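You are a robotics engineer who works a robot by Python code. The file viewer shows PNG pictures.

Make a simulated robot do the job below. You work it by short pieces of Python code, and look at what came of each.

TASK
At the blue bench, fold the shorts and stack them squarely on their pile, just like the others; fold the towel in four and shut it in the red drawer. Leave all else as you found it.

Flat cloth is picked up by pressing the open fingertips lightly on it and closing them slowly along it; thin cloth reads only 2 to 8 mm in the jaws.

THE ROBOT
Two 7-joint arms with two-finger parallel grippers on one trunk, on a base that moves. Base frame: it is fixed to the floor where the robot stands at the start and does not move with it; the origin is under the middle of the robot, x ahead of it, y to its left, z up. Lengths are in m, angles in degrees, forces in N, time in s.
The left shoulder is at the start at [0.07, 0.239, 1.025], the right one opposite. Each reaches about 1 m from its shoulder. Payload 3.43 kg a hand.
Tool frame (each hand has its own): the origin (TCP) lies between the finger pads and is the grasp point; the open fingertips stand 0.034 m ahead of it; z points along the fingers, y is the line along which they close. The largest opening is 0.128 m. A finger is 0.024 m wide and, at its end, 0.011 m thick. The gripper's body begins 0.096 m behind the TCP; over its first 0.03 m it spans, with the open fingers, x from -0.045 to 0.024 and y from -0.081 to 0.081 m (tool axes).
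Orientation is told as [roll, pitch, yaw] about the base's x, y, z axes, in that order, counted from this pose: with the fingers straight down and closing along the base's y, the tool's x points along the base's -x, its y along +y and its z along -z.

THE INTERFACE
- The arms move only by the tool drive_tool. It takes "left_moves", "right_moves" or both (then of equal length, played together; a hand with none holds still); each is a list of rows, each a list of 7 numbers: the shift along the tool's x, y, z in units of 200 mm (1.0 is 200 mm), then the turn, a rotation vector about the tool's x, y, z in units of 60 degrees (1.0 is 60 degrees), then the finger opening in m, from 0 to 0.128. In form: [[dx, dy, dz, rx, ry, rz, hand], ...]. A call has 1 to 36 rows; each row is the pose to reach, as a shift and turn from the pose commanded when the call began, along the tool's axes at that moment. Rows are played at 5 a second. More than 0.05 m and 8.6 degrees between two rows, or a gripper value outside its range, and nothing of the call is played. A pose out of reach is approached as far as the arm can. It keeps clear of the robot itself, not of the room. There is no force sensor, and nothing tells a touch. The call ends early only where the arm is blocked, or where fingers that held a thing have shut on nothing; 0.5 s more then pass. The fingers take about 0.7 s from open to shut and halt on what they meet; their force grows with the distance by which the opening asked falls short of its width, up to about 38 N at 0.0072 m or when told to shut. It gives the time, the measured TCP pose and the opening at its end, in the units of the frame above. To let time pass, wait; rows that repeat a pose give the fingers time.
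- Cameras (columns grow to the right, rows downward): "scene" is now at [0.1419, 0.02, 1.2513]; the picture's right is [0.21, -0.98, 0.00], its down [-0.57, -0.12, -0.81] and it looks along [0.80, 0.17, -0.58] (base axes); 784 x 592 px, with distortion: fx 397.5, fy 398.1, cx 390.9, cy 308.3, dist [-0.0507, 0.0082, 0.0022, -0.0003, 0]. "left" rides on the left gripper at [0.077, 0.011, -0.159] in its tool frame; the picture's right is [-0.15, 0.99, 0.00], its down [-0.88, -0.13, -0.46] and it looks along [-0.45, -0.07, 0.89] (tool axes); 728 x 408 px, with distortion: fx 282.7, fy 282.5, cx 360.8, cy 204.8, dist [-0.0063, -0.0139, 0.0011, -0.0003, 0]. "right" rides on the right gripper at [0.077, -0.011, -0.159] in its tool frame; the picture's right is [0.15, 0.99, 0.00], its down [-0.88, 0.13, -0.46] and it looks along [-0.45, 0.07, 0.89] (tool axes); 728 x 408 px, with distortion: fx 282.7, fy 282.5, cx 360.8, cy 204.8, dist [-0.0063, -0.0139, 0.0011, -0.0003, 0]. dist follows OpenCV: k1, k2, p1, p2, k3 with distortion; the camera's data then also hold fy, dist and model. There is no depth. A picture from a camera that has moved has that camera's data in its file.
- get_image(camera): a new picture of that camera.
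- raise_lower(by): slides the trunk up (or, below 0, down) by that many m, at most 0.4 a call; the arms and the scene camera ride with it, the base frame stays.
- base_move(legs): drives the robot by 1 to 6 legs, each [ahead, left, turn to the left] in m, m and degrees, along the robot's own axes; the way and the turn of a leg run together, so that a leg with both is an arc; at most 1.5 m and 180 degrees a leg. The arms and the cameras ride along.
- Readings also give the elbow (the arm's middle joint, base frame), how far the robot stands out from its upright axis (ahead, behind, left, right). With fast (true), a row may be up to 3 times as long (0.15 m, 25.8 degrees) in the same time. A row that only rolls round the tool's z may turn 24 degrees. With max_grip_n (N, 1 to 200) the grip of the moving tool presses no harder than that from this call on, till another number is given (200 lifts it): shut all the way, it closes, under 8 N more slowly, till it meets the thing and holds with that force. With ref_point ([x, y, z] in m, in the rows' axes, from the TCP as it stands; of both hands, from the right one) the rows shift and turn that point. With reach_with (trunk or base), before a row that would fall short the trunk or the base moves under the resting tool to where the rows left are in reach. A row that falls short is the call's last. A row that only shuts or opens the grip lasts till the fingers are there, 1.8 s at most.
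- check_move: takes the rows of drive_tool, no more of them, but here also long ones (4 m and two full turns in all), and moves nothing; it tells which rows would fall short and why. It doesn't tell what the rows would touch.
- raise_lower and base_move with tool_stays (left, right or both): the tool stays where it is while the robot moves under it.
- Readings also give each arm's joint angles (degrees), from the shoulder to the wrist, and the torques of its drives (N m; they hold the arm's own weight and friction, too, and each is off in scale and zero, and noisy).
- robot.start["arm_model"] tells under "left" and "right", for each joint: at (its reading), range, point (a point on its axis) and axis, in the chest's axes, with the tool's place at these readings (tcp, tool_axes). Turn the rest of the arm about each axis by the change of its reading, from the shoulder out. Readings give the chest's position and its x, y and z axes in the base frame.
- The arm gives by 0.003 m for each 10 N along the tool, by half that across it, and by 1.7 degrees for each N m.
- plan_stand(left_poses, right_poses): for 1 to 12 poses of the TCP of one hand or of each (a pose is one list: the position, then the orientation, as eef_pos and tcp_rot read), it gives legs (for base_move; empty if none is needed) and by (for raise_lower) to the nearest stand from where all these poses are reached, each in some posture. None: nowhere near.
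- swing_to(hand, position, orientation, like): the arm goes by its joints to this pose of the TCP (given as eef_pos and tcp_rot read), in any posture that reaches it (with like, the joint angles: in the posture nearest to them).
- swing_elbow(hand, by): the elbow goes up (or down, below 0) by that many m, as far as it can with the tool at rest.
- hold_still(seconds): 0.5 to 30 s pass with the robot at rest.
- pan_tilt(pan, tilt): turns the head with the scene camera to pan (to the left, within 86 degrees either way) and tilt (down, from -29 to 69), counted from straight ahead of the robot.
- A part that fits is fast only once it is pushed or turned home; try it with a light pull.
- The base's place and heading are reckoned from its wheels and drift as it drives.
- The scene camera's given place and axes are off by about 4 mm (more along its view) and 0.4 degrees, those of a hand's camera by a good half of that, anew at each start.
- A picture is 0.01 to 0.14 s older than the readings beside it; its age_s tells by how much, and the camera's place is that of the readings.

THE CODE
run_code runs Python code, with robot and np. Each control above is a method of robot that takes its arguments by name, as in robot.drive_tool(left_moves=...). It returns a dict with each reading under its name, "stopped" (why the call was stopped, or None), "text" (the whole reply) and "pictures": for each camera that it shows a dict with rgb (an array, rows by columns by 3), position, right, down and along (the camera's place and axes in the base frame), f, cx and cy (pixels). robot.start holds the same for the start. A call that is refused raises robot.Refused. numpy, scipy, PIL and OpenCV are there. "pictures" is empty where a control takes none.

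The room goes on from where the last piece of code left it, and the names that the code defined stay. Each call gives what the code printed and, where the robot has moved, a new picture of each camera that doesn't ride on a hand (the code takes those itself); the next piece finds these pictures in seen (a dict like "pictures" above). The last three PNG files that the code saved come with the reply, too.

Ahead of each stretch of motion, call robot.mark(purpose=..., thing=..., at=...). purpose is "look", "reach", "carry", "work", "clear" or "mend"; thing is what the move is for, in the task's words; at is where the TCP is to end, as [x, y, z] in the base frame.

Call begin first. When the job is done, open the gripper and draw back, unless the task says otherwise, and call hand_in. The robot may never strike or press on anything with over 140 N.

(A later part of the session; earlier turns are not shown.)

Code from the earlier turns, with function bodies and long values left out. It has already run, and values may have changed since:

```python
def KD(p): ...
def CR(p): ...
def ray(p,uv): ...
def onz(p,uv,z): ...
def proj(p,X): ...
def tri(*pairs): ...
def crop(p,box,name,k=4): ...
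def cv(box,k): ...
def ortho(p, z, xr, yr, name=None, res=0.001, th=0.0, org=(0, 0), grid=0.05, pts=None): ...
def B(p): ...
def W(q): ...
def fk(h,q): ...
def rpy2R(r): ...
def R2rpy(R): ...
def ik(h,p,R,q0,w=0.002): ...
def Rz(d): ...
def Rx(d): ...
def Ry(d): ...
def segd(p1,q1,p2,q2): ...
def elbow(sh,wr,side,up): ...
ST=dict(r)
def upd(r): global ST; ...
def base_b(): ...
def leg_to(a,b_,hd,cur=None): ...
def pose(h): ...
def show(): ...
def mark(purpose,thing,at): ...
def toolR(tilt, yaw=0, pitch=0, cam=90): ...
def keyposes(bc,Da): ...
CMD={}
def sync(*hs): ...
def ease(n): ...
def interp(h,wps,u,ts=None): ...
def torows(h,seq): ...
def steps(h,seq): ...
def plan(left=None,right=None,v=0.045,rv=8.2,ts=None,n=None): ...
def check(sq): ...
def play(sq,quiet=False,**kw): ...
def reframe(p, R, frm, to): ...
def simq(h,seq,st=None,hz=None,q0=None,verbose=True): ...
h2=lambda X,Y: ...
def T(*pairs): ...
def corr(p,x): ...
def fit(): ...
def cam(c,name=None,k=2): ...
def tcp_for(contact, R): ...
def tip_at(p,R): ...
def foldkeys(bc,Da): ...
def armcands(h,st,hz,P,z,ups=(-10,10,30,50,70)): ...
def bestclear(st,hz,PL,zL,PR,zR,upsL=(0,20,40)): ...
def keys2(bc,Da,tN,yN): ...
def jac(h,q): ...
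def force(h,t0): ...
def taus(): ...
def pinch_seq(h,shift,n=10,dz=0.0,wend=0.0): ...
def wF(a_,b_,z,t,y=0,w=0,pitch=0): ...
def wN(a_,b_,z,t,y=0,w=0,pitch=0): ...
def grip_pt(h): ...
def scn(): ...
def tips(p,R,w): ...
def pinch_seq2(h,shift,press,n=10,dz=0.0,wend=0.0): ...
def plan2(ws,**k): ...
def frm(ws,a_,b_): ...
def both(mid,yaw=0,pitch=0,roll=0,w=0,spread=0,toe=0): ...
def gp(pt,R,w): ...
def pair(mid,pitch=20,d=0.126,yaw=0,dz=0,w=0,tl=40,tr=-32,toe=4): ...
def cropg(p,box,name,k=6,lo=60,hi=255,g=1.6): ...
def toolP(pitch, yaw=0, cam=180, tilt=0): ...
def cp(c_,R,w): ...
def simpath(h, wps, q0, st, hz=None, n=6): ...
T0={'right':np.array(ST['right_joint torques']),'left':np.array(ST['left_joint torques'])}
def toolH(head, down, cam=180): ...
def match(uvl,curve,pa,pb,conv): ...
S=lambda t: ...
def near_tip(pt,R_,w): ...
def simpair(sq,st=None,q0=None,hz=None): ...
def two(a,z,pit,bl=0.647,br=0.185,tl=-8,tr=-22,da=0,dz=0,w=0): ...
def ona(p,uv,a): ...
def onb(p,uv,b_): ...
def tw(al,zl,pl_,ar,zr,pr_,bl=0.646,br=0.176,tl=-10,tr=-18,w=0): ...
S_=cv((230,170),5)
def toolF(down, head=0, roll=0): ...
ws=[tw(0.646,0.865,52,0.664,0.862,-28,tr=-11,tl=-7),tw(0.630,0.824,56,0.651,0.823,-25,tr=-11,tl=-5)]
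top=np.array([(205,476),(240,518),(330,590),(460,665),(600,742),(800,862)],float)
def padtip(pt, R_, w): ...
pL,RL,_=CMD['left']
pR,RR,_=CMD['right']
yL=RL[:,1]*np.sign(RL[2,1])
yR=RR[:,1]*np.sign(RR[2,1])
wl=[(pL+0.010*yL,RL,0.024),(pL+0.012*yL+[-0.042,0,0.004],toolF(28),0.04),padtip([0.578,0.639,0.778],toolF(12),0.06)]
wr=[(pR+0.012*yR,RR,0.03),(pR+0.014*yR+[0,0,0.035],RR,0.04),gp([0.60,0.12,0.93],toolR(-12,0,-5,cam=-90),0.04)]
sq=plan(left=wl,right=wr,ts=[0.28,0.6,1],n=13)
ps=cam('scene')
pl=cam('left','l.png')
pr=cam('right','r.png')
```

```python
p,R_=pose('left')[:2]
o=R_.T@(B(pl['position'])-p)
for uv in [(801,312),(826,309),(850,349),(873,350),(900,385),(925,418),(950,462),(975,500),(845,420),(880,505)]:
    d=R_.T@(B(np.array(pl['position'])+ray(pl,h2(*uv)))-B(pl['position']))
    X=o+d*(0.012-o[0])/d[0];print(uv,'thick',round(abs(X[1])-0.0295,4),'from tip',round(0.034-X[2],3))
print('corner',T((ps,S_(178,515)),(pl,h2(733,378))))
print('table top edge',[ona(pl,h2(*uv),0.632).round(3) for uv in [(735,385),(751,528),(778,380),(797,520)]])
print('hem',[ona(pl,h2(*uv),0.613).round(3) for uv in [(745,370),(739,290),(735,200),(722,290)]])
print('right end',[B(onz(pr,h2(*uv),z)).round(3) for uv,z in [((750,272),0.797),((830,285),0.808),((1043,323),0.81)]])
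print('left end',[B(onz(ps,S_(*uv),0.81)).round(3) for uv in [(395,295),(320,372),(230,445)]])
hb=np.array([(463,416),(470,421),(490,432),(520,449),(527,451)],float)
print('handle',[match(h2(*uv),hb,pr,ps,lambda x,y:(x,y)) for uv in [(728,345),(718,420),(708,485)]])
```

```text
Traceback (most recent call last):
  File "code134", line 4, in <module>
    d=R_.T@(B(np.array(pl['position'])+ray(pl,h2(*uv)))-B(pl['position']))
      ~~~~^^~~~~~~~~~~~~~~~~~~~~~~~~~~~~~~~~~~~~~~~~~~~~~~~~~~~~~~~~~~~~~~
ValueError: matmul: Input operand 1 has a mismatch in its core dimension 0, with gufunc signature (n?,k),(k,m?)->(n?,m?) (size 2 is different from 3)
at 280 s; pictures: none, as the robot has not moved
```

```python
for uv in [(801,312),(826,309),(850,349),(873,350),(900,385),(925,418),(950,462),(975,500),(845,420),(880,505)]:
    d=R_.T@(B(onz(pl,h2(*uv),-5.0))-B(pl['position']))
    X=o+d*(0.012-o[0])/d[0];print(uv,'thick',round(abs(X[1])-0.0295,4),'from tip',round(0.034-X[2],3))
print('corner',T((ps,S_(178,515)),(pl,h2(733,378))))
print('table top edge',[ona(pl,h2(*uv),0.632).round(3) for uv in [(735,385),(751,528),(778,380),(797,520)]])
print('hem',[ona(pl,h2(*uv),0.613).round(3) for uv in [(745,370),(739,290),(735,200),(722,290)]])
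print('right end',[B(onz(pr,h2(*uv),z)).round(3) for uv,z in [((750,272),0.797),((830,285),0.808),((1043,323),0.81)]])
print('left end',[B(onz(ps,S_(*uv),0.81)).round(3) for uv in [(395,295),(320,372),(230,445)]])
hb=np.array([(463,416),(470,421),(490,432),(520,449),(527,451)],float)
print('handle',[match(h2(*uv),hb,pr,ps,lambda x,y:(x,y)) for uv in [(728,345),(718,420),(708,485)]])
```

```text
(801, 312) thick -0.0005 from tip -0.001
(826, 309) thick 0.0084 from tip 0.0
(850, 349) thick 0.0089 from tip 0.04
(873, 350) thick 0.0149 from tip 0.043
(900, 385) thick 0.0158 from tip 0.067
(925, 418) thick 0.0164 from tip 0.085
(950, 462) thick 0.0155 from tip 0.103
(975, 500) thick 0.0155 from tip 0.115
(845, 420) thick -0.0005 from tip 0.081
(880, 505) thick -0.0005 from tip 0.113
corner (array([0.6084, 0.6579, 0.801 ]), [0.0021, 0.0021])
table top edge [array([0.632, 0.674, 0.798]), array([0.632, 0.759, 0.801]), array([0.632, 0.677, 0.777]), array([0.632, 0.762, 0.775])]
hem [array([0.613, 0.659, 0.796]), array([0.613, 0.624, 0.793]), array([0.613, 0.59 , 0.79 ]), array([0.613, 0.623, 0.8  ])]
right end [array([0.606, 0.152, 0.797]), array([0.65 , 0.152, 0.808]), array([0.767, 0.149, 0.81 ])]
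left end [array([0.775, 0.666, 0.81 ]), array([0.712, 0.658, 0.81 ]), array([0.65, 0.66, 0.81])]
handle [(array([0.5975, 0.097 , 0.7154]), [0.0, 0.0]), (array([0.5988, 0.0395, 0.717 ]), [0.0005, 0.0005]), (array([ 0.5986, -0.0109,  0.7221]), [0.0001, 0.0001])]
at 280 s; pictures: none, as the robot has not moved
```

```python
RF=toolF(8)
wl=[padtip([0.620,0.636,0.778],toolF(10),0.06),padtip([0.627,0.635,0.790],toolF(9),0.055),padtip([0.627,0.635,0.816],RF,0.045),padtip([0.645,0.635,0.817],RF,0.04),padtip([0.722,0.635,0.8155],RF,0.035)]
sq=plan(left=wl,ts=[0.25,0.36,0.54,0.66,1],n=16);qq=simpair(sq)
for p,R_,w in sq['left']:
    y=R_[:,1]*np.sign(R_[2,1]);print((p+0.034*R_[:,2]-y*w/2).round(3)[[0,2]],end=' ')
mark('reach','towel',wl[-1][0])
play(sq)
ps=cam('scene');pl=cam('left','l.png')
crop(ps,(230,170,550,420),'a.png',5)
```

```text
left n 16 err 0.0 end [  5.  44. -14.  77. -16.  13. 149.] 
   min [-18.  44. -14.  77. -16.  13. 147.] max [  5.  46.  -1.  88. -14.  15. 149.] maxstep [3. 1. 2. 2. 0. 1. 0.] elbow [0.15 0.55 0.98] elb b max 0.55
[0.583 0.778] [0.591 0.778] [0.602 0.778] [0.614 0.778] [0.622 0.779] [0.627 0.788] [0.627 0.8  ] [0.627 0.813] [0.63  0.817] [0.644 0.817] [0.658 0.817] [0.674 0.816] [0.692 0.816] [0.706 0.816] [0.717 0.816] [0.722 0.816] t 283.5 stopped None base [ 0.1358  0.0077 12.1   ] chest z 1.2861
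left [0.6902 0.635  0.8373] rpy [-82.   -0.1  89.9] w 0.0366 elbow [0.142 0.554 0.977] 
   q [3.3, 44.4, -14.0, 79.1, -12.6, 11.8, 146.0] tau [12.6, 18.34, 7.54, 6.74, 0.24, 0.55, 0.01]
right [0.6024 0.1148 0.9565] rpy [ -5.3  12.1 -91. ] w 0.0384 elbow [ 0.687 -0.255  1.284] 
   q [91.0, 22.2, -107.6, 116.7, -96.0, 61.0, 17.6] tau [23.72, 3.17, 10.14, 3.12, 0.31, -0.72, 0.09]
err left [-0.0006 -0.     -0.0003]
at 283 s; pictures: scene, l.png, a.png
```

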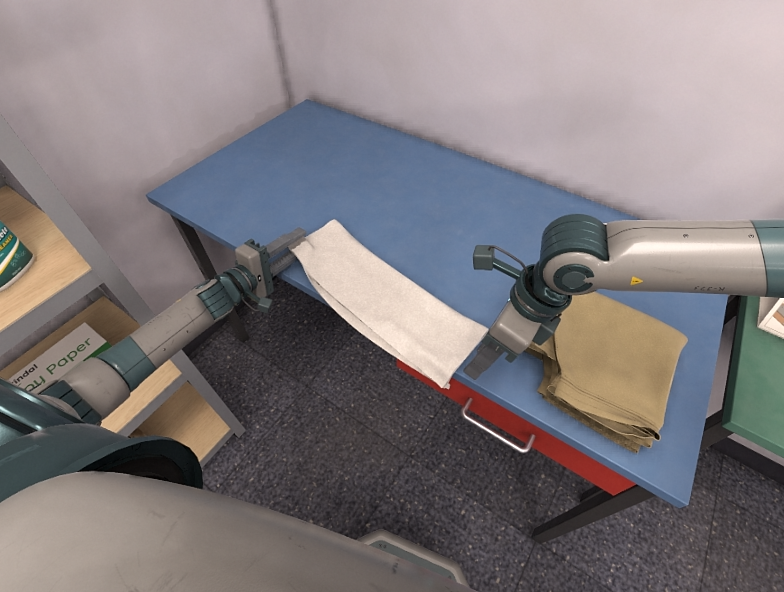

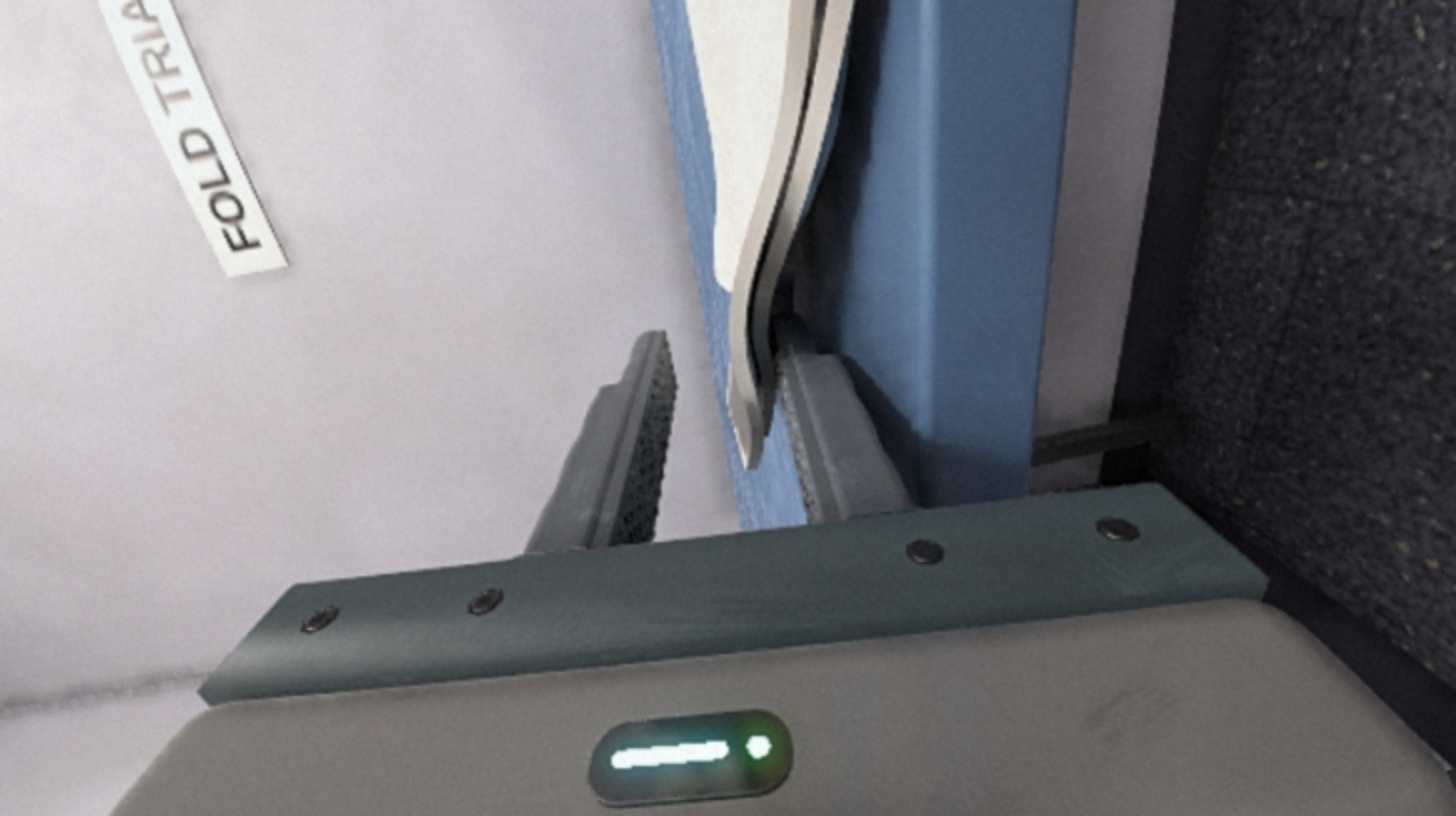

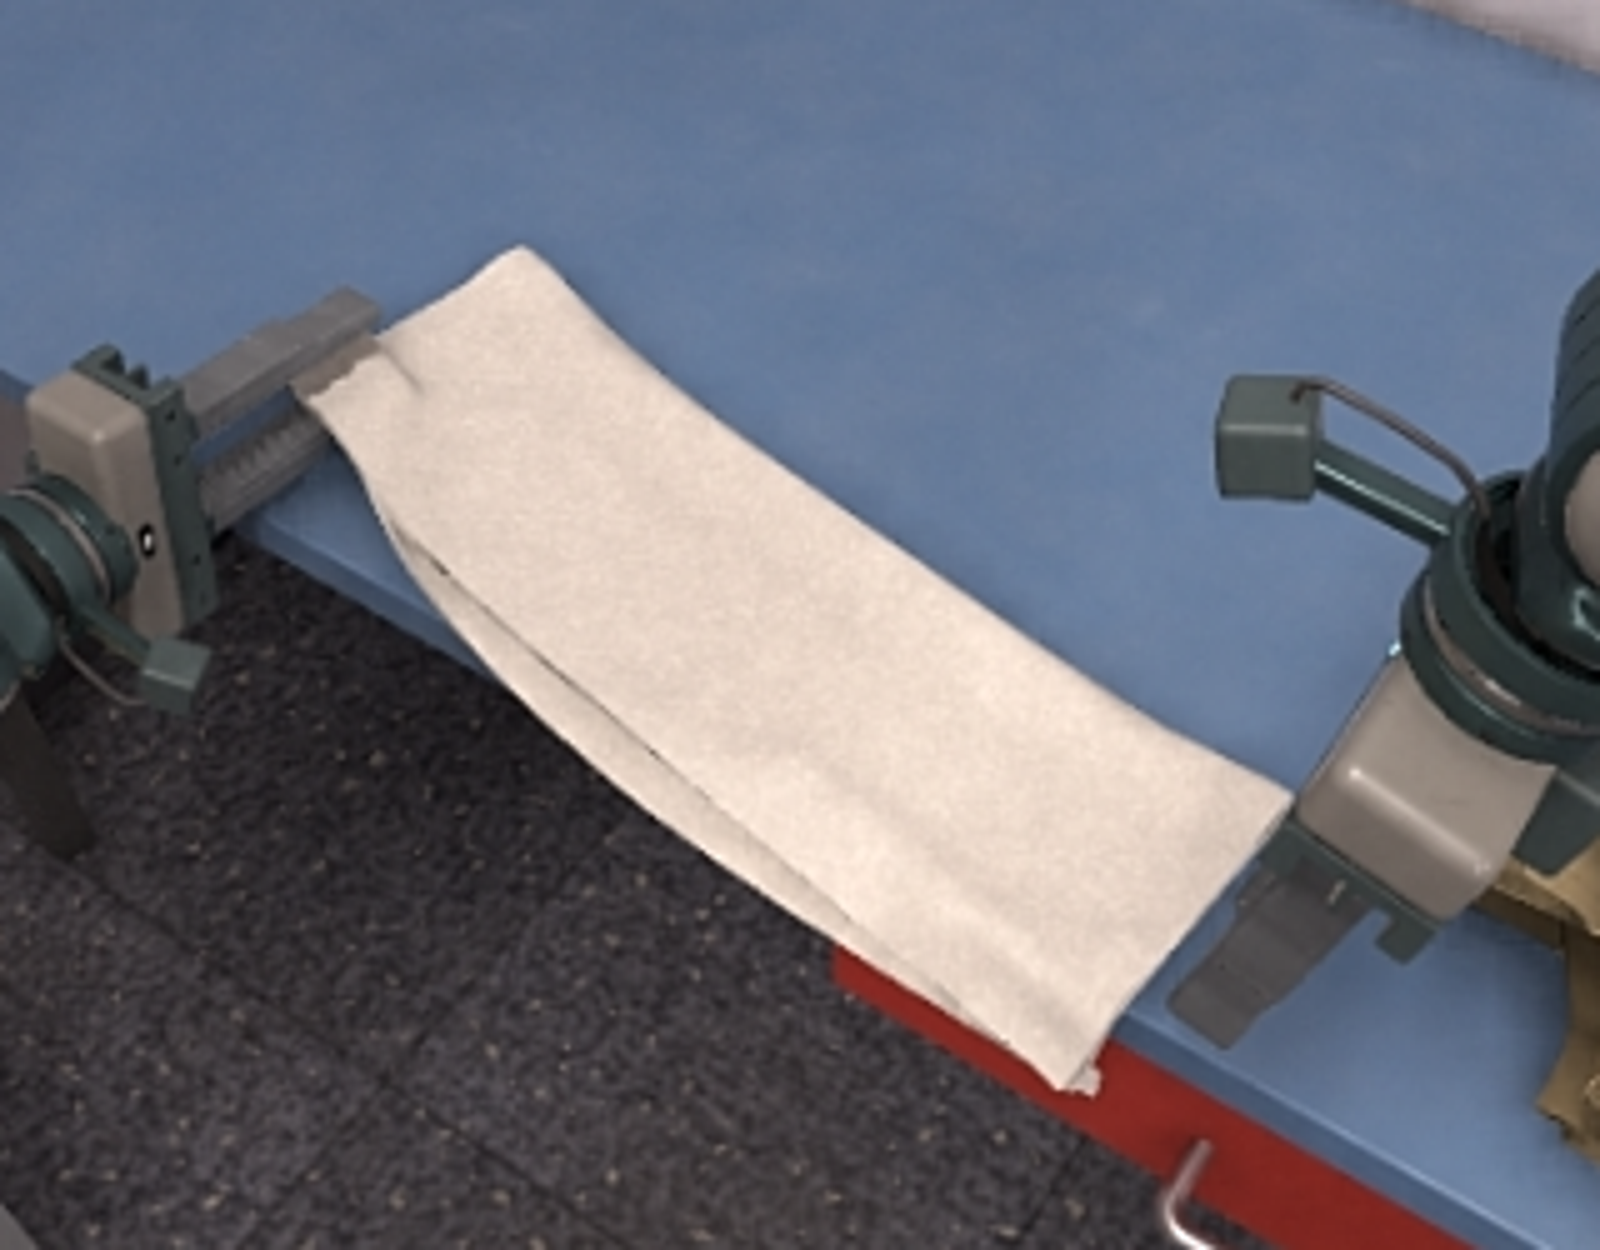

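```python
print('far-left',B(onz(ps,S_(522,245),0.81)).round(3),'far-mid',B(onz(ps,S_(860,520),0.81)).round(3),'far-right',B(onz(ps,S_(1290,797),0.81)).round(3),'near-right',B(onz(ps,S_(1062,1088),0.795)).round(3),B(onz(ps,S_(1125,1012),0.808)).round(3))
print('near-left',T((ps,S_(293,388)),(pl,h2(751,468))))
print('hem at finger',[onb(pl,h2(*uv),0.623).round(3) for uv in [(760,350),(750,330)]])
Rp=toolR(-35,0,0,cam=-90)
sq=plan(right=[cp([0.68,0.30,0.88],toolR(-28,0,0,cam=-90),0.08),cp([0.70,0.42,0.83],Rp,0.09)]);qq=simpair(sq)
```

```text
far-left [0.842 0.636 0.81 ] far-mid [0.781 0.384 0.81 ] far-right [0.754 0.151 0.81 ] near-right [0.592 0.166 0.795] [0.627 0.16  0.808]
near-left (array([0.6806, 0.65  , 0.8316]), [0.0068, 0.0068])
hem at finger [array([0.692, 0.623, 0.824]), array([0.712, 0.623, 0.824])]
right n 11 err 0.0 end [  72.   -8. -100.   58.  -94.   40.  -13.] 
   min [  72.   -8. -107.   58. -100.   40.  -13.] max [  90.   21. -100.  113.  -94.   61.   15.] maxstep [3. 4. 1. 8. 2. 3. 5.] elbow [ 0.62 -0.04  1.15] elb b max -0.04
at 283 s; pictures: none, as the robot has not moved
```

```python
wl=[padtip([0.722,0.635,0.8165],RF,0.0)]
sq1=plan(left=wl,n=4)
RFb=toolF(8,9.5)
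def cat(*sqs):
    return {h:sum([s[h] for s in sqs],[]) for h in sqs[0]}
def planfrom(prev,**k):
    sv=dict(CMD)
    for h in prev: CMD[h]=list(prev[h][-1])
    try: return plan(**k)
    finally: CMD.update(sv)
sq2=planfrom(sq1,left=[padtip([0.657,0.638,0.8175],RFb,0.0)],n=8)
L=sq1['left']+[list(sq1['left'][-1])]+sq2['left']
Rq=plan(right=[cp([0.67,0.28,0.89],toolR(-26,0,0,cam=-90),0.075),cp([0.70,0.41,0.835],Rp,0.09)],n=len(L))['right']
sq={'left':L,'right':Rq};qq=simpair(sq)
mark('mend','towel',L[-1][0])
play(sq)
ps=cam('scene');pl=cam('left','l.png');pr=cam('right','r.png')
crop(ps,(230,170,550,420),'a.png',5)
```

```text
left n 13 err 0.0 end [ -8.  37.  -1.  88. -14.   4. 141.] 
   min [ -8.  37. -15.  74. -14.   4. 141.] max [  5.  44.  -1.  88. -13.  15. 146.] maxstep [2. 1. 2. 2. 0. 2. 1.] elbow [0.08 0.5  0.94] elb b max 0.55
right n 13 err 0.0 end [  73.   -6. -100.   61.  -95.   40.  -11.] 
   min [  73.   -6. -107.   61. -101.   40.  -11.] max [  90.   21. -100.  113.  -95.   61.   15.] maxstep [2. 3. 1. 7. 1. 2. 4.] elbow [ 0.63 -0.05  1.16] elb b max -0.05
dist [0.529 0.491 0.427 0.362 0.3   0.248 0.228] 0.228
t 286.7 stopped None base [ 0.1358  0.0076 12.1   ] chest z 1.2854
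left [0.6236 0.6326 0.822 ] rpy [-82.1   0.   99.4] w 0.008 elbow [0.076 0.502 0.943] 
   q [-9.8, 37.0, -0.2, 89.4, -12.8, 4.1, 139.2] tau [8.27, 15.58, 6.45, 7.95, 0.07, 0.92, -0.04]
right [0.6997 0.4007 0.8687] rpy [  0.   35.2 -89.9] w 0.0904 elbow [ 0.639 -0.057  1.159] 
   q [73.5, -5.0, -101.0, 65.0, -97.4, 39.6, -7.0] tau [26.96, -0.34, 9.48, 3.53, 0.24, -1.12, 0.09]
err left [-0.0002  0.0002 -0.0002]
err right [-0.0003  0.0012 -0.0005]
at 287 s; pictures: scene, l.png, r.png, a.png
```

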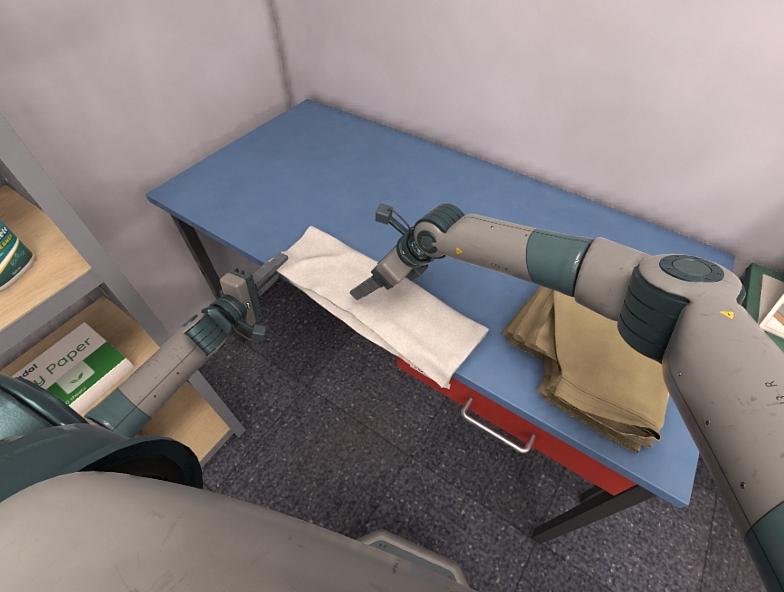

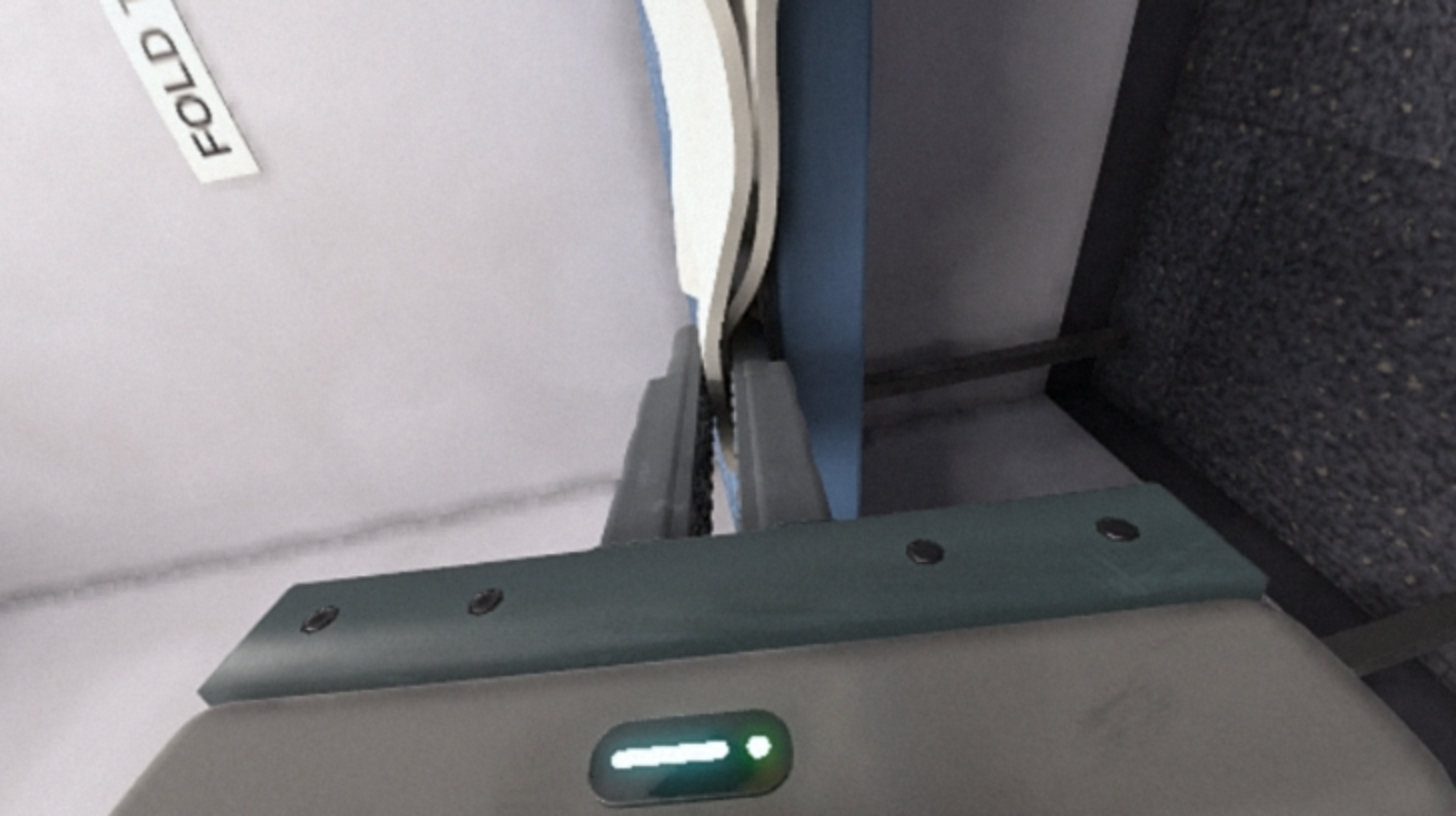

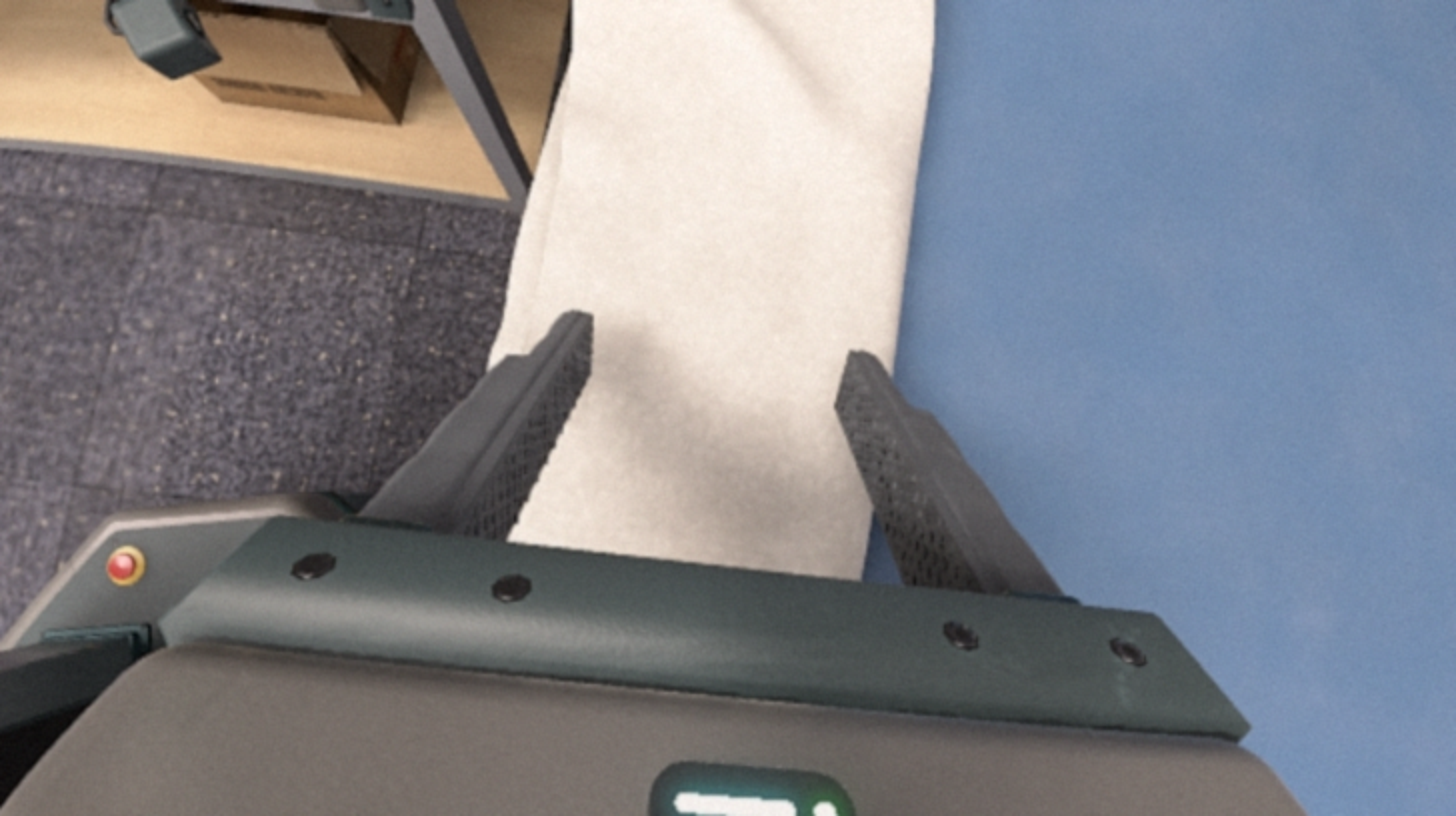

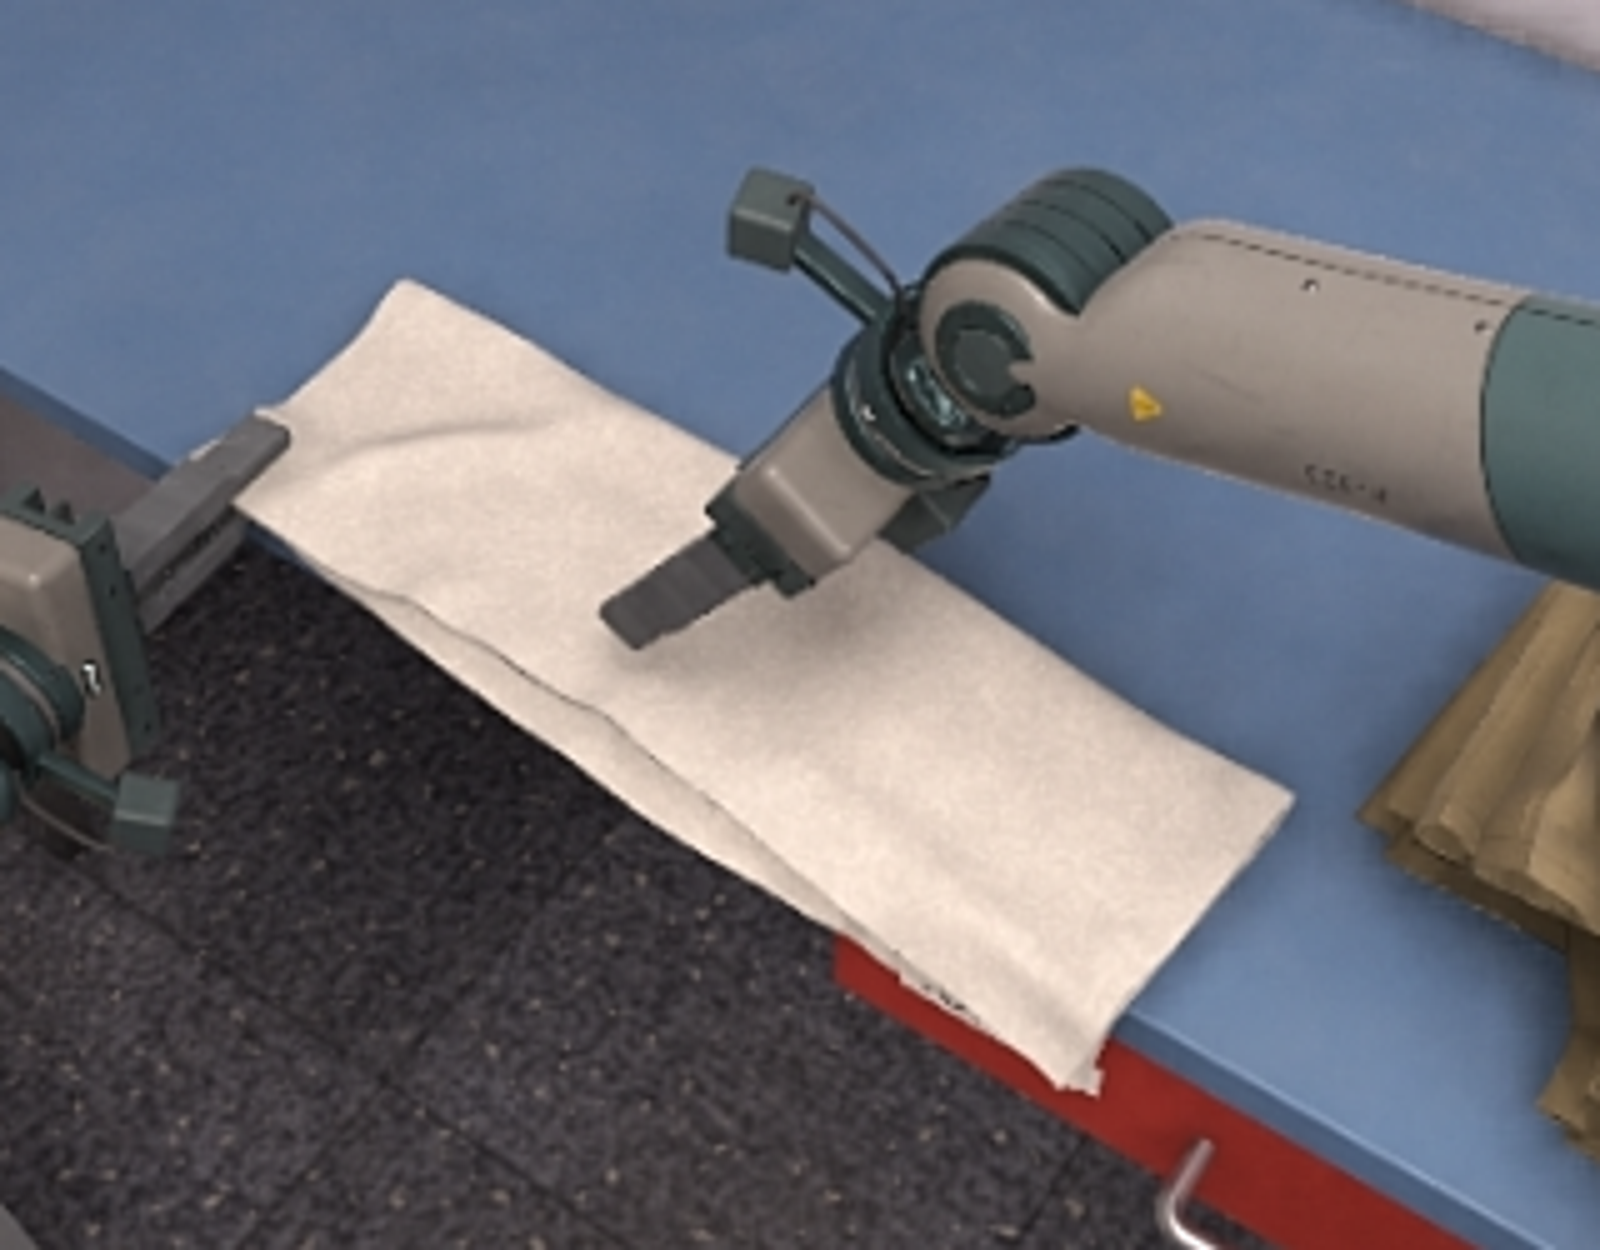

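```python
T0['right']=np.array(ST['right_joint torques'])
sqr=plan(right=[cp([0.70,0.425,0.8045],Rp,0.09)],n=4)
sql=plan(left=[padtip([0.657,0.637,0.8175],toolF(7,7),0.03)],n=4)
sqa={'left':sql['left'],'right':sqr['right']}
sqb=planfrom(sqa,left=[padtip([0.718,0.636,0.817],toolF(6,0),0.032)],n=5)
sqb['right']=[list(sqr['right'][-1])]*5
mark('reach','towel',sqb['left'][-1][0])
play(cat(sqa,sqb))
print(force('right',T0['right']))
ps=cam('scene');pl=cam('left','l.png');pr=cam('right','r.png')
crop(ps,(230,170,550,420),'a.png',5)
```

```text
t 289.4 stopped None base [ 0.1358  0.0077 12.1   ] chest z 1.2852
left [0.6848 0.6361 0.8374] rpy [-84.1   0.1  89.9] w 0.0329 elbow [0.138 0.545 0.968] 
   q [2.2, 42.7, -11.2, 78.4, -13.4, 14.5, 145.0] tau [11.62, 18.58, 7.93, 7.43, 0.29, 0.66, -0.07]
right [0.6998 0.4156 0.8407] rpy [  0.1  35.3 -89.8] w 0.0904 elbow [ 0.622 -0.036  1.139] 
   q [70.3, -8.3, -100.7, 58.0, -96.0, 38.4, -11.9] tau [22.46, -1.36, 6.96, 2.83, 0.27, -0.44, 0.04]
err left [-0.0011  0.0001  0.0009]
err right [-0.0002  0.0011  0.002 ]
[ 0.2 -3.3  8.5]
at 290 s; pictures: scene, l.png, r.png, a.png
```

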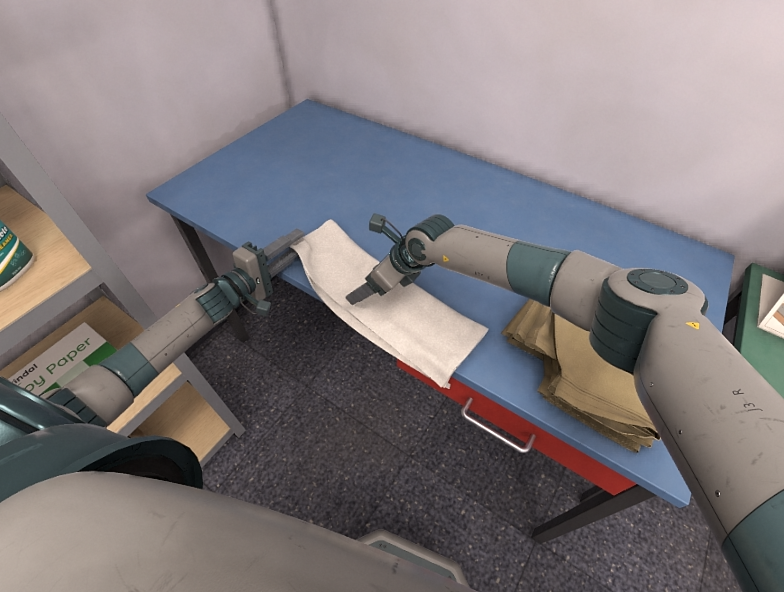

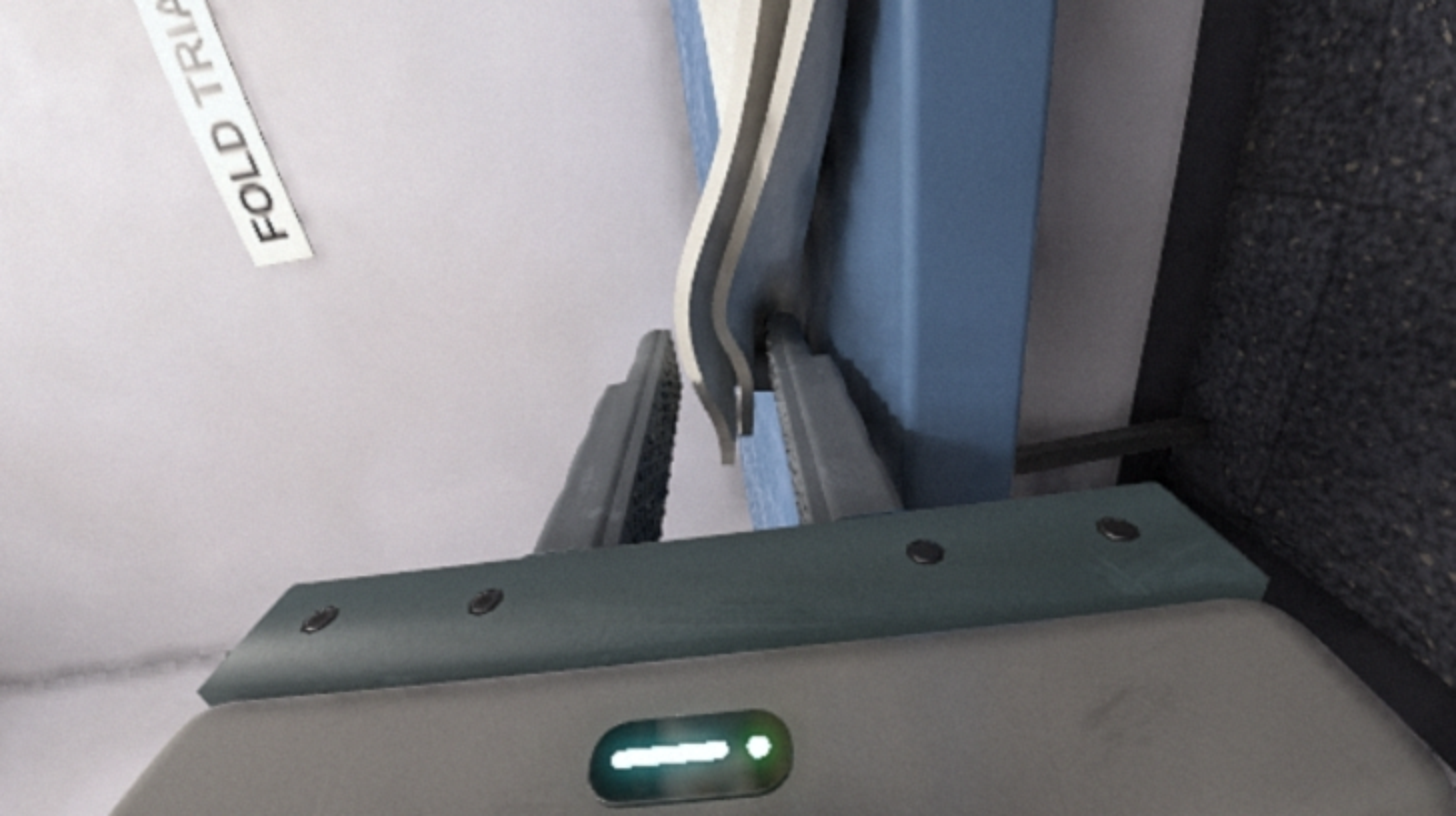

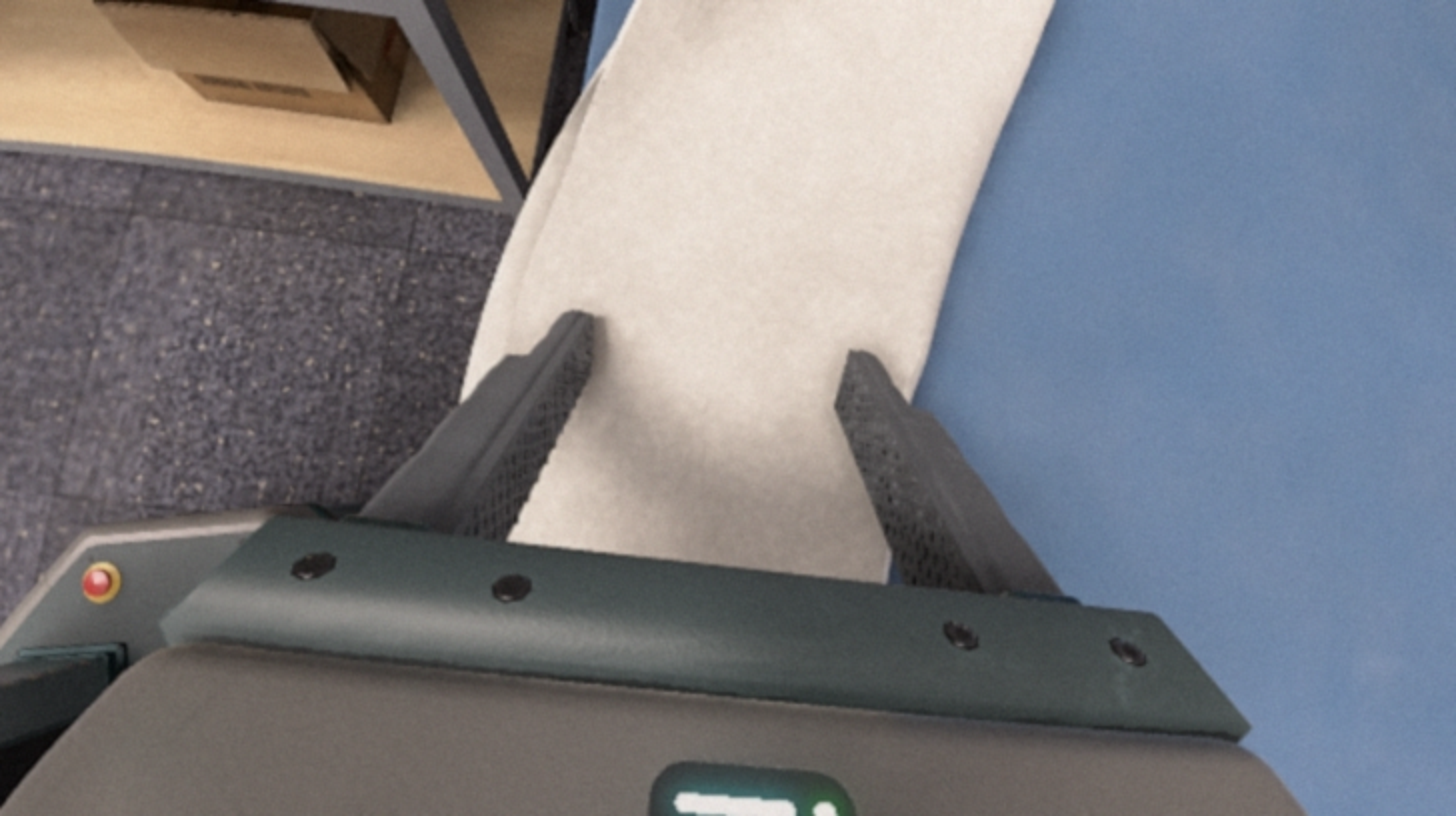

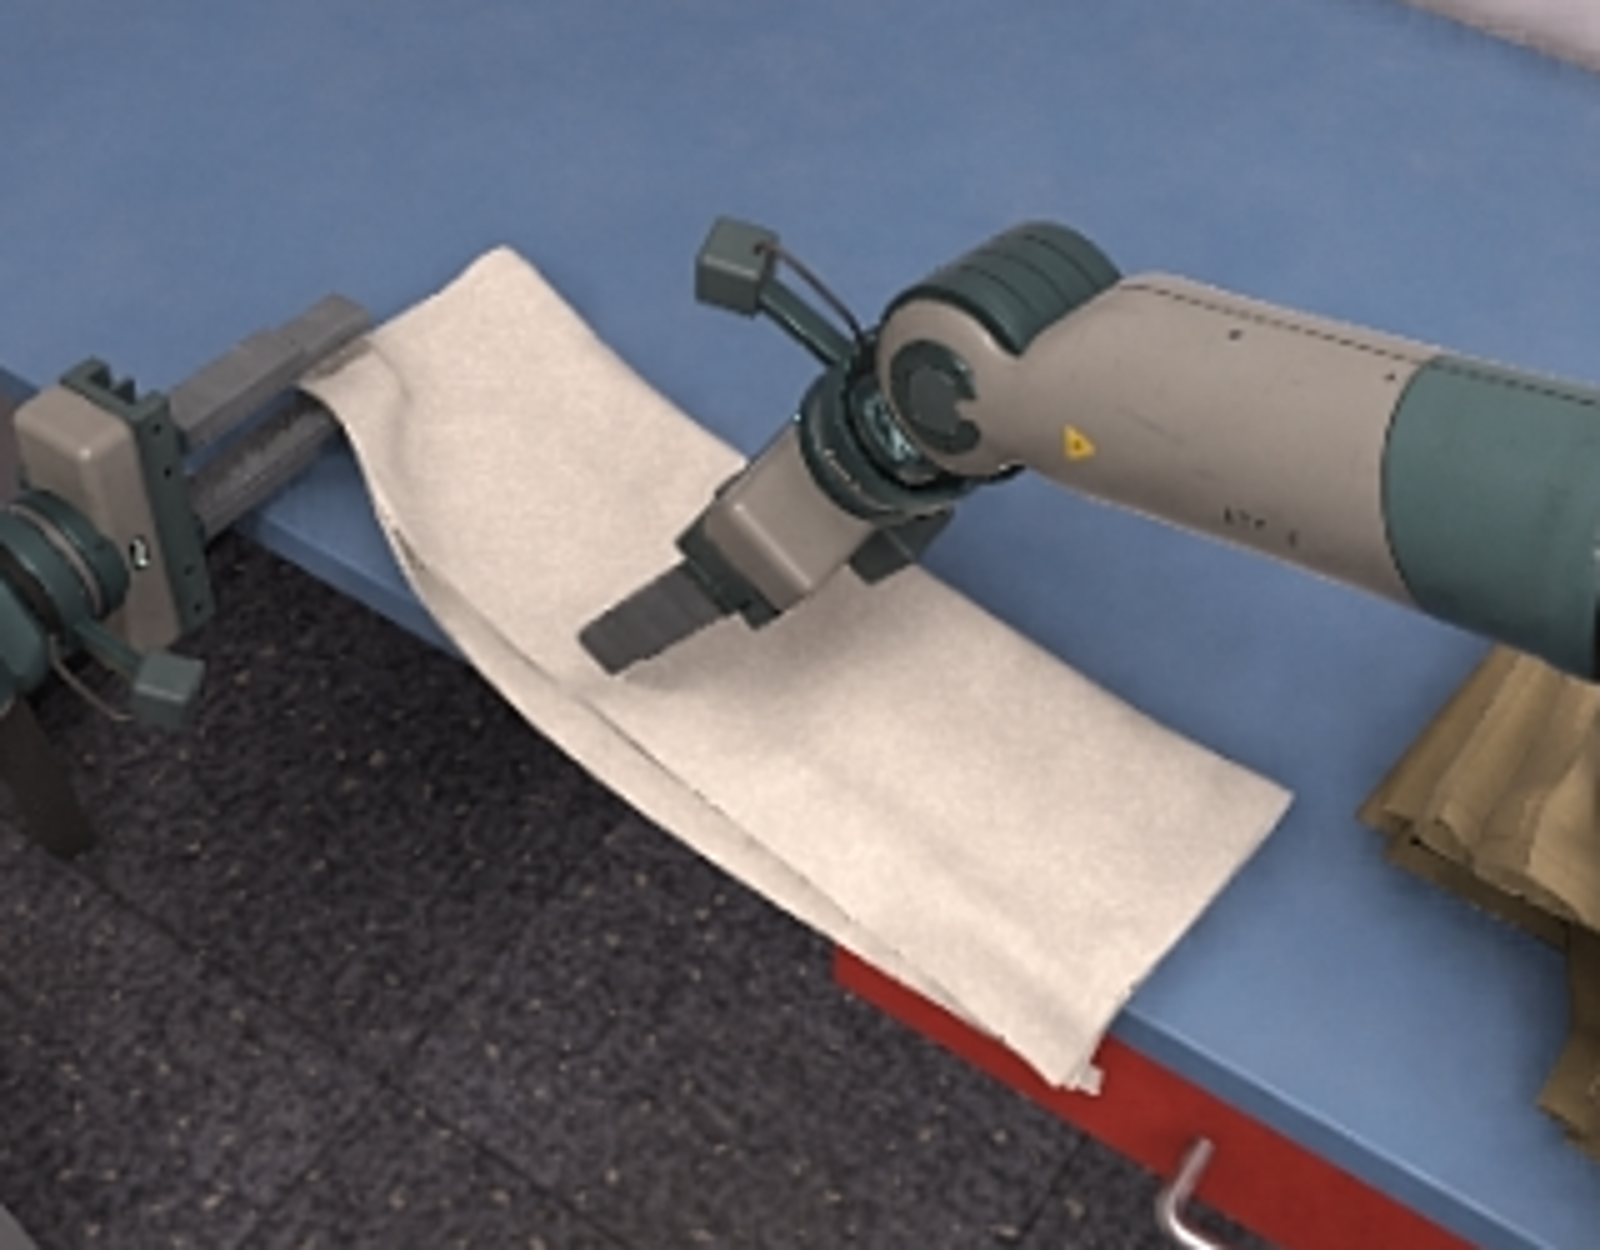

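```python
HB=np.array([0.5985,0.035,0.718])
def hp(pt,R_,w,k=0.016):
    # bar k ahead of the TCP
    return (np.array(pt,float)-k*R_[:,2],R_,w)
Rh=toolR(-18,0,30,cam=-90)
wr=[cp([0.695,0.41,0.85],Rp,0.08),gp([0.60,0.2,0.89],toolR(-25,0,18,cam=-90),0.04),hp(HB-0.085*Rh[:,2],Rh,0.028)]
sq=plan(right=wr);qq=simpair(sq)
q=simpath('right',[wr[-1],hp(HB,Rh,0),hp(HB-[0.1,0,0],toolR(-20,0,22,cam=-90),0),hp(HB-[0.2,0,0],toolR(-25,0,10,cam=-90),0),hp(HB-[0.3,0,0],toolR(-30,0,0,cam=-90),0)],qq['right'],base_b())
print('column front', B(onz(pr,h2(125,655),0.25)).round(3))
```

```text
right n 17 err 0.0354 end [  81.   15. -139.  132. -162.   78.   61.] 
   min [  70.   -9. -139.   56. -162.   40.  -15.] max [  81.   25. -100.  134.  -94.   80.   61.] maxstep [ 3.  4.  7. 10.  9.  5. 10.] elbow [ 0.67 -0.22  1.2 ] elb b max -0.03
  right 1 [0.59 0.03 0.73] [  78.   11. -142.  116. -162.   67.   61.] maxerr 0.0389 elbow [ 0.66 -0.19  1.17] max b -0.19
  right 2 [0.49 0.03 0.73] [  68.   17. -132.  125. -162.   73.   52.] maxerr 0.0408 elbow [ 0.64 -0.24  1.11] max b -0.2
  right 3 [0.4  0.03 0.73] [  -7.   28.  -49.  130. -162.   77.  -24.] maxerr 0.041 elbow [ 0.26 -0.39  0.9 ] max b -0.32
  right 4 [0.3  0.03 0.73] [ -36.    8.  -26.  133. -162.   79.  -55.] maxerr 0.0273 elbow [ 0.04 -0.31  0.92] max b -0.31
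column front [0.055 0.1   0.25 ]
at 290 s; pictures: none, as the robot has not moved
```

```python
HB=np.array([0.5985,0.045,0.718])
for ln in (12,25):
  Rh=toolR(ln,0,32,cam=90)
  wl=[padtip([0.63,0.636,0.817],toolF(8),0.04),padtip([0.61,0.63,0.785],toolF(10),0.05),padtip([0.55,0.55,0.78],toolF(20,-8),0.05),gp([0.53,0.25,0.80],toolR(ln+5,0,48,cam=90),0.035),hp(HB-0.075*Rh[:,2],Rh,0.028)]
  sq=plan(left=wl);qq=simpair(sq)
  q=simpath('left',[wl[-1],hp(HB,Rh,0),hp(HB-[0.1,0,0],toolR(ln,0,25,cam=90),0),hp(HB-[0.2,0,0],toolR(ln+4,0,12,cam=90),0),hp(HB-[0.3,0,0],toolR(ln+8,0,0,cam=90),0)],qq['left'],base_b())
```

```text
left n 21 err 0.0 end [ 10.  15. -56. 123.   2. -85. 135.] 
   min [-25.  15. -56.  78. -13. -85. 135.] max [ 10.  59.  -3. 134.   6.  15. 148.] maxstep [ 6.  7.  6.  7.  3. 10.  3.] elbow [0.22 0.36 0.87] elb b max 0.6
  left 1 [0.59 0.05 0.73] [ 11.  12. -56. 109.   2. -74. 135.] maxerr 0.0 elbow [0.24 0.34 0.87] max b 0.35
  left 2 [0.49 0.05 0.73] [  4.  15. -58. 119.   1. -83. 137.] maxerr 0.0 elbow [0.18 0.35 0.87] max b 0.35
  left 3 [0.4  0.05 0.73] [ -2.  18. -58. 127.  10. -90. 139.] maxerr 0.0 elbow [0.13 0.36 0.87] max b 0.36
  left 4 [0.3  0.05 0.73] [ -9.  22. -57. 131.  18. -93. 142.] maxerr 0.0 elbow [0.08 0.38 0.88] max b 0.38
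left n 21 err 0.0 end [ 20.  29. -65. 122.  18. -64. 144.] 
   min [-25.  29. -65.  78. -13. -64. 141.] max [ 20.  64.  -3. 129.  18.  15. 150.] maxstep [ 7.  7.  9.  7.  5. 10.  3.] elbow [0.26 0.46 0.93] elb b max 0.62
  left 1 [0.59 0.05 0.73] [ 21.  23. -67. 108.  17. -57. 142.] maxerr 0.0 elbow [0.28 0.42 0.91] max b 0.46
  left 2 [0.49 0.05 0.73] [ 14.  26. -68. 119.  15. -65. 146.] maxerr 0.0 elbow [0.22 0.44 0.9 ] max b 0.44
  left 3 [0.4  0.05 0.73] [ 10.  31. -69. 126.  24. -68. 149.] maxerr 0.0 elbow [0.19 0.46 0.91] max b 0.46
  left 4 [0.3  0.05 0.73] [  4.  35. -71. 130.  30. -67. 151.] maxerr 0.0 elbow [0.14 0.48 0.92] max b 0.48
at 290 s; pictures: none, as the robot has not moved
```

```python
HB=np.array([0.5985,0.036,0.718]);ln=22
Rh=toolR(ln,0,32,cam=90)
wl=[padtip([0.636,0.638,0.817],toolF(8),0.04),padtip([0.622,0.638,0.805],toolF(9),0.05),padtip([0.605,0.636,0.765],toolF(11),0.06),padtip([0.55,0.57,0.765],toolF(20,-6),0.055),gp([0.53,0.26,0.80],toolR(ln+5,0,48,cam=90),0.035),hp(HB-0.075*Rh[:,2],Rh,0.028)]
sq=plan(left=wl,ts=[0.17,0.22,0.30,0.41,0.74,1],n=28)
hold=[list(CMD['right'])]*8
sq['right']=hold+plan(right=[cp([0.705,0.42,0.835],Rp,0.08),cp([0.735,0.395,0.865],Rp,0.05)],n=10)['right'];sq['right']+=[list(sq['right'][-1])]*10
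qq=simpair(sq);print(steps('left',sq['left']))
mark('reach','red drawer',hp(HB,Rh,0)[0])
play(sq)
ps=cam('scene','s.png');pl=cam('left','l.png');pr=cam('right','r.png')
```

```text
left n 28 err 0.0 end [ 18.  25. -63. 122.  15. -70. 143.] 
   min [-24.  25. -63.  77. -13. -70. 140.] max [ 18.  63.  -3. 130.  15.  16. 150.] maxstep [6. 6. 7. 6. 5. 8. 3.] elbow [0.25 0.43 0.91] elb b max 0.62
right n 28 err 0.0 end [ 75.  -4. -97.  60. -91.  44. -17.] 
   min [  69.  -10. -100.   54.  -94.   40.  -17.] max [ 75.  -4. -97.  60. -91.  44. -14.] maxstep [1. 1. 1. 1. 1. 1. 1.] elbow [ 0.64 -0.06  1.17] elb b max -0.03
dist [0.207 0.209 0.216 0.223 0.228 0.218 0.201 0.199 0.213 0.241 0.279 0.319
 0.362 0.389] 0.395
(np.float64(0.03961986868541957), np.float64(3.9320834843481416))
t 296.4 stopped None base [ 0.1358  0.0076 12.1   ] chest z 1.2855
left [0.5536 0.0703 0.7902] rpy [-34.   18.6  77.9] w 0.0288 elbow [0.245 0.428 0.902] 
   q [15.6, 24.1, -61.5, 123.6, 13.3, -71.8, 141.2] tau [10.91, 1.51, 4.54, 8.48, -0.33, 0.85, -0.09]
right [0.735  0.3856 0.8986] rpy [ -0.1  35.1 -90. ] w 0.0515 elbow [ 0.649 -0.07   1.174] 
   q [75.4, -3.1, -97.9, 63.4, -92.7, 42.7, -13.0] tau [27.61, 0.56, 9.6, 3.05, 0.43, -0.98, 0.1]
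err left [-0.0002  0.0002  0.0006]
err right [-0.      0.0011 -0.0006]
at 296 s; pictures: scene, s.png, l.png, r.png
```

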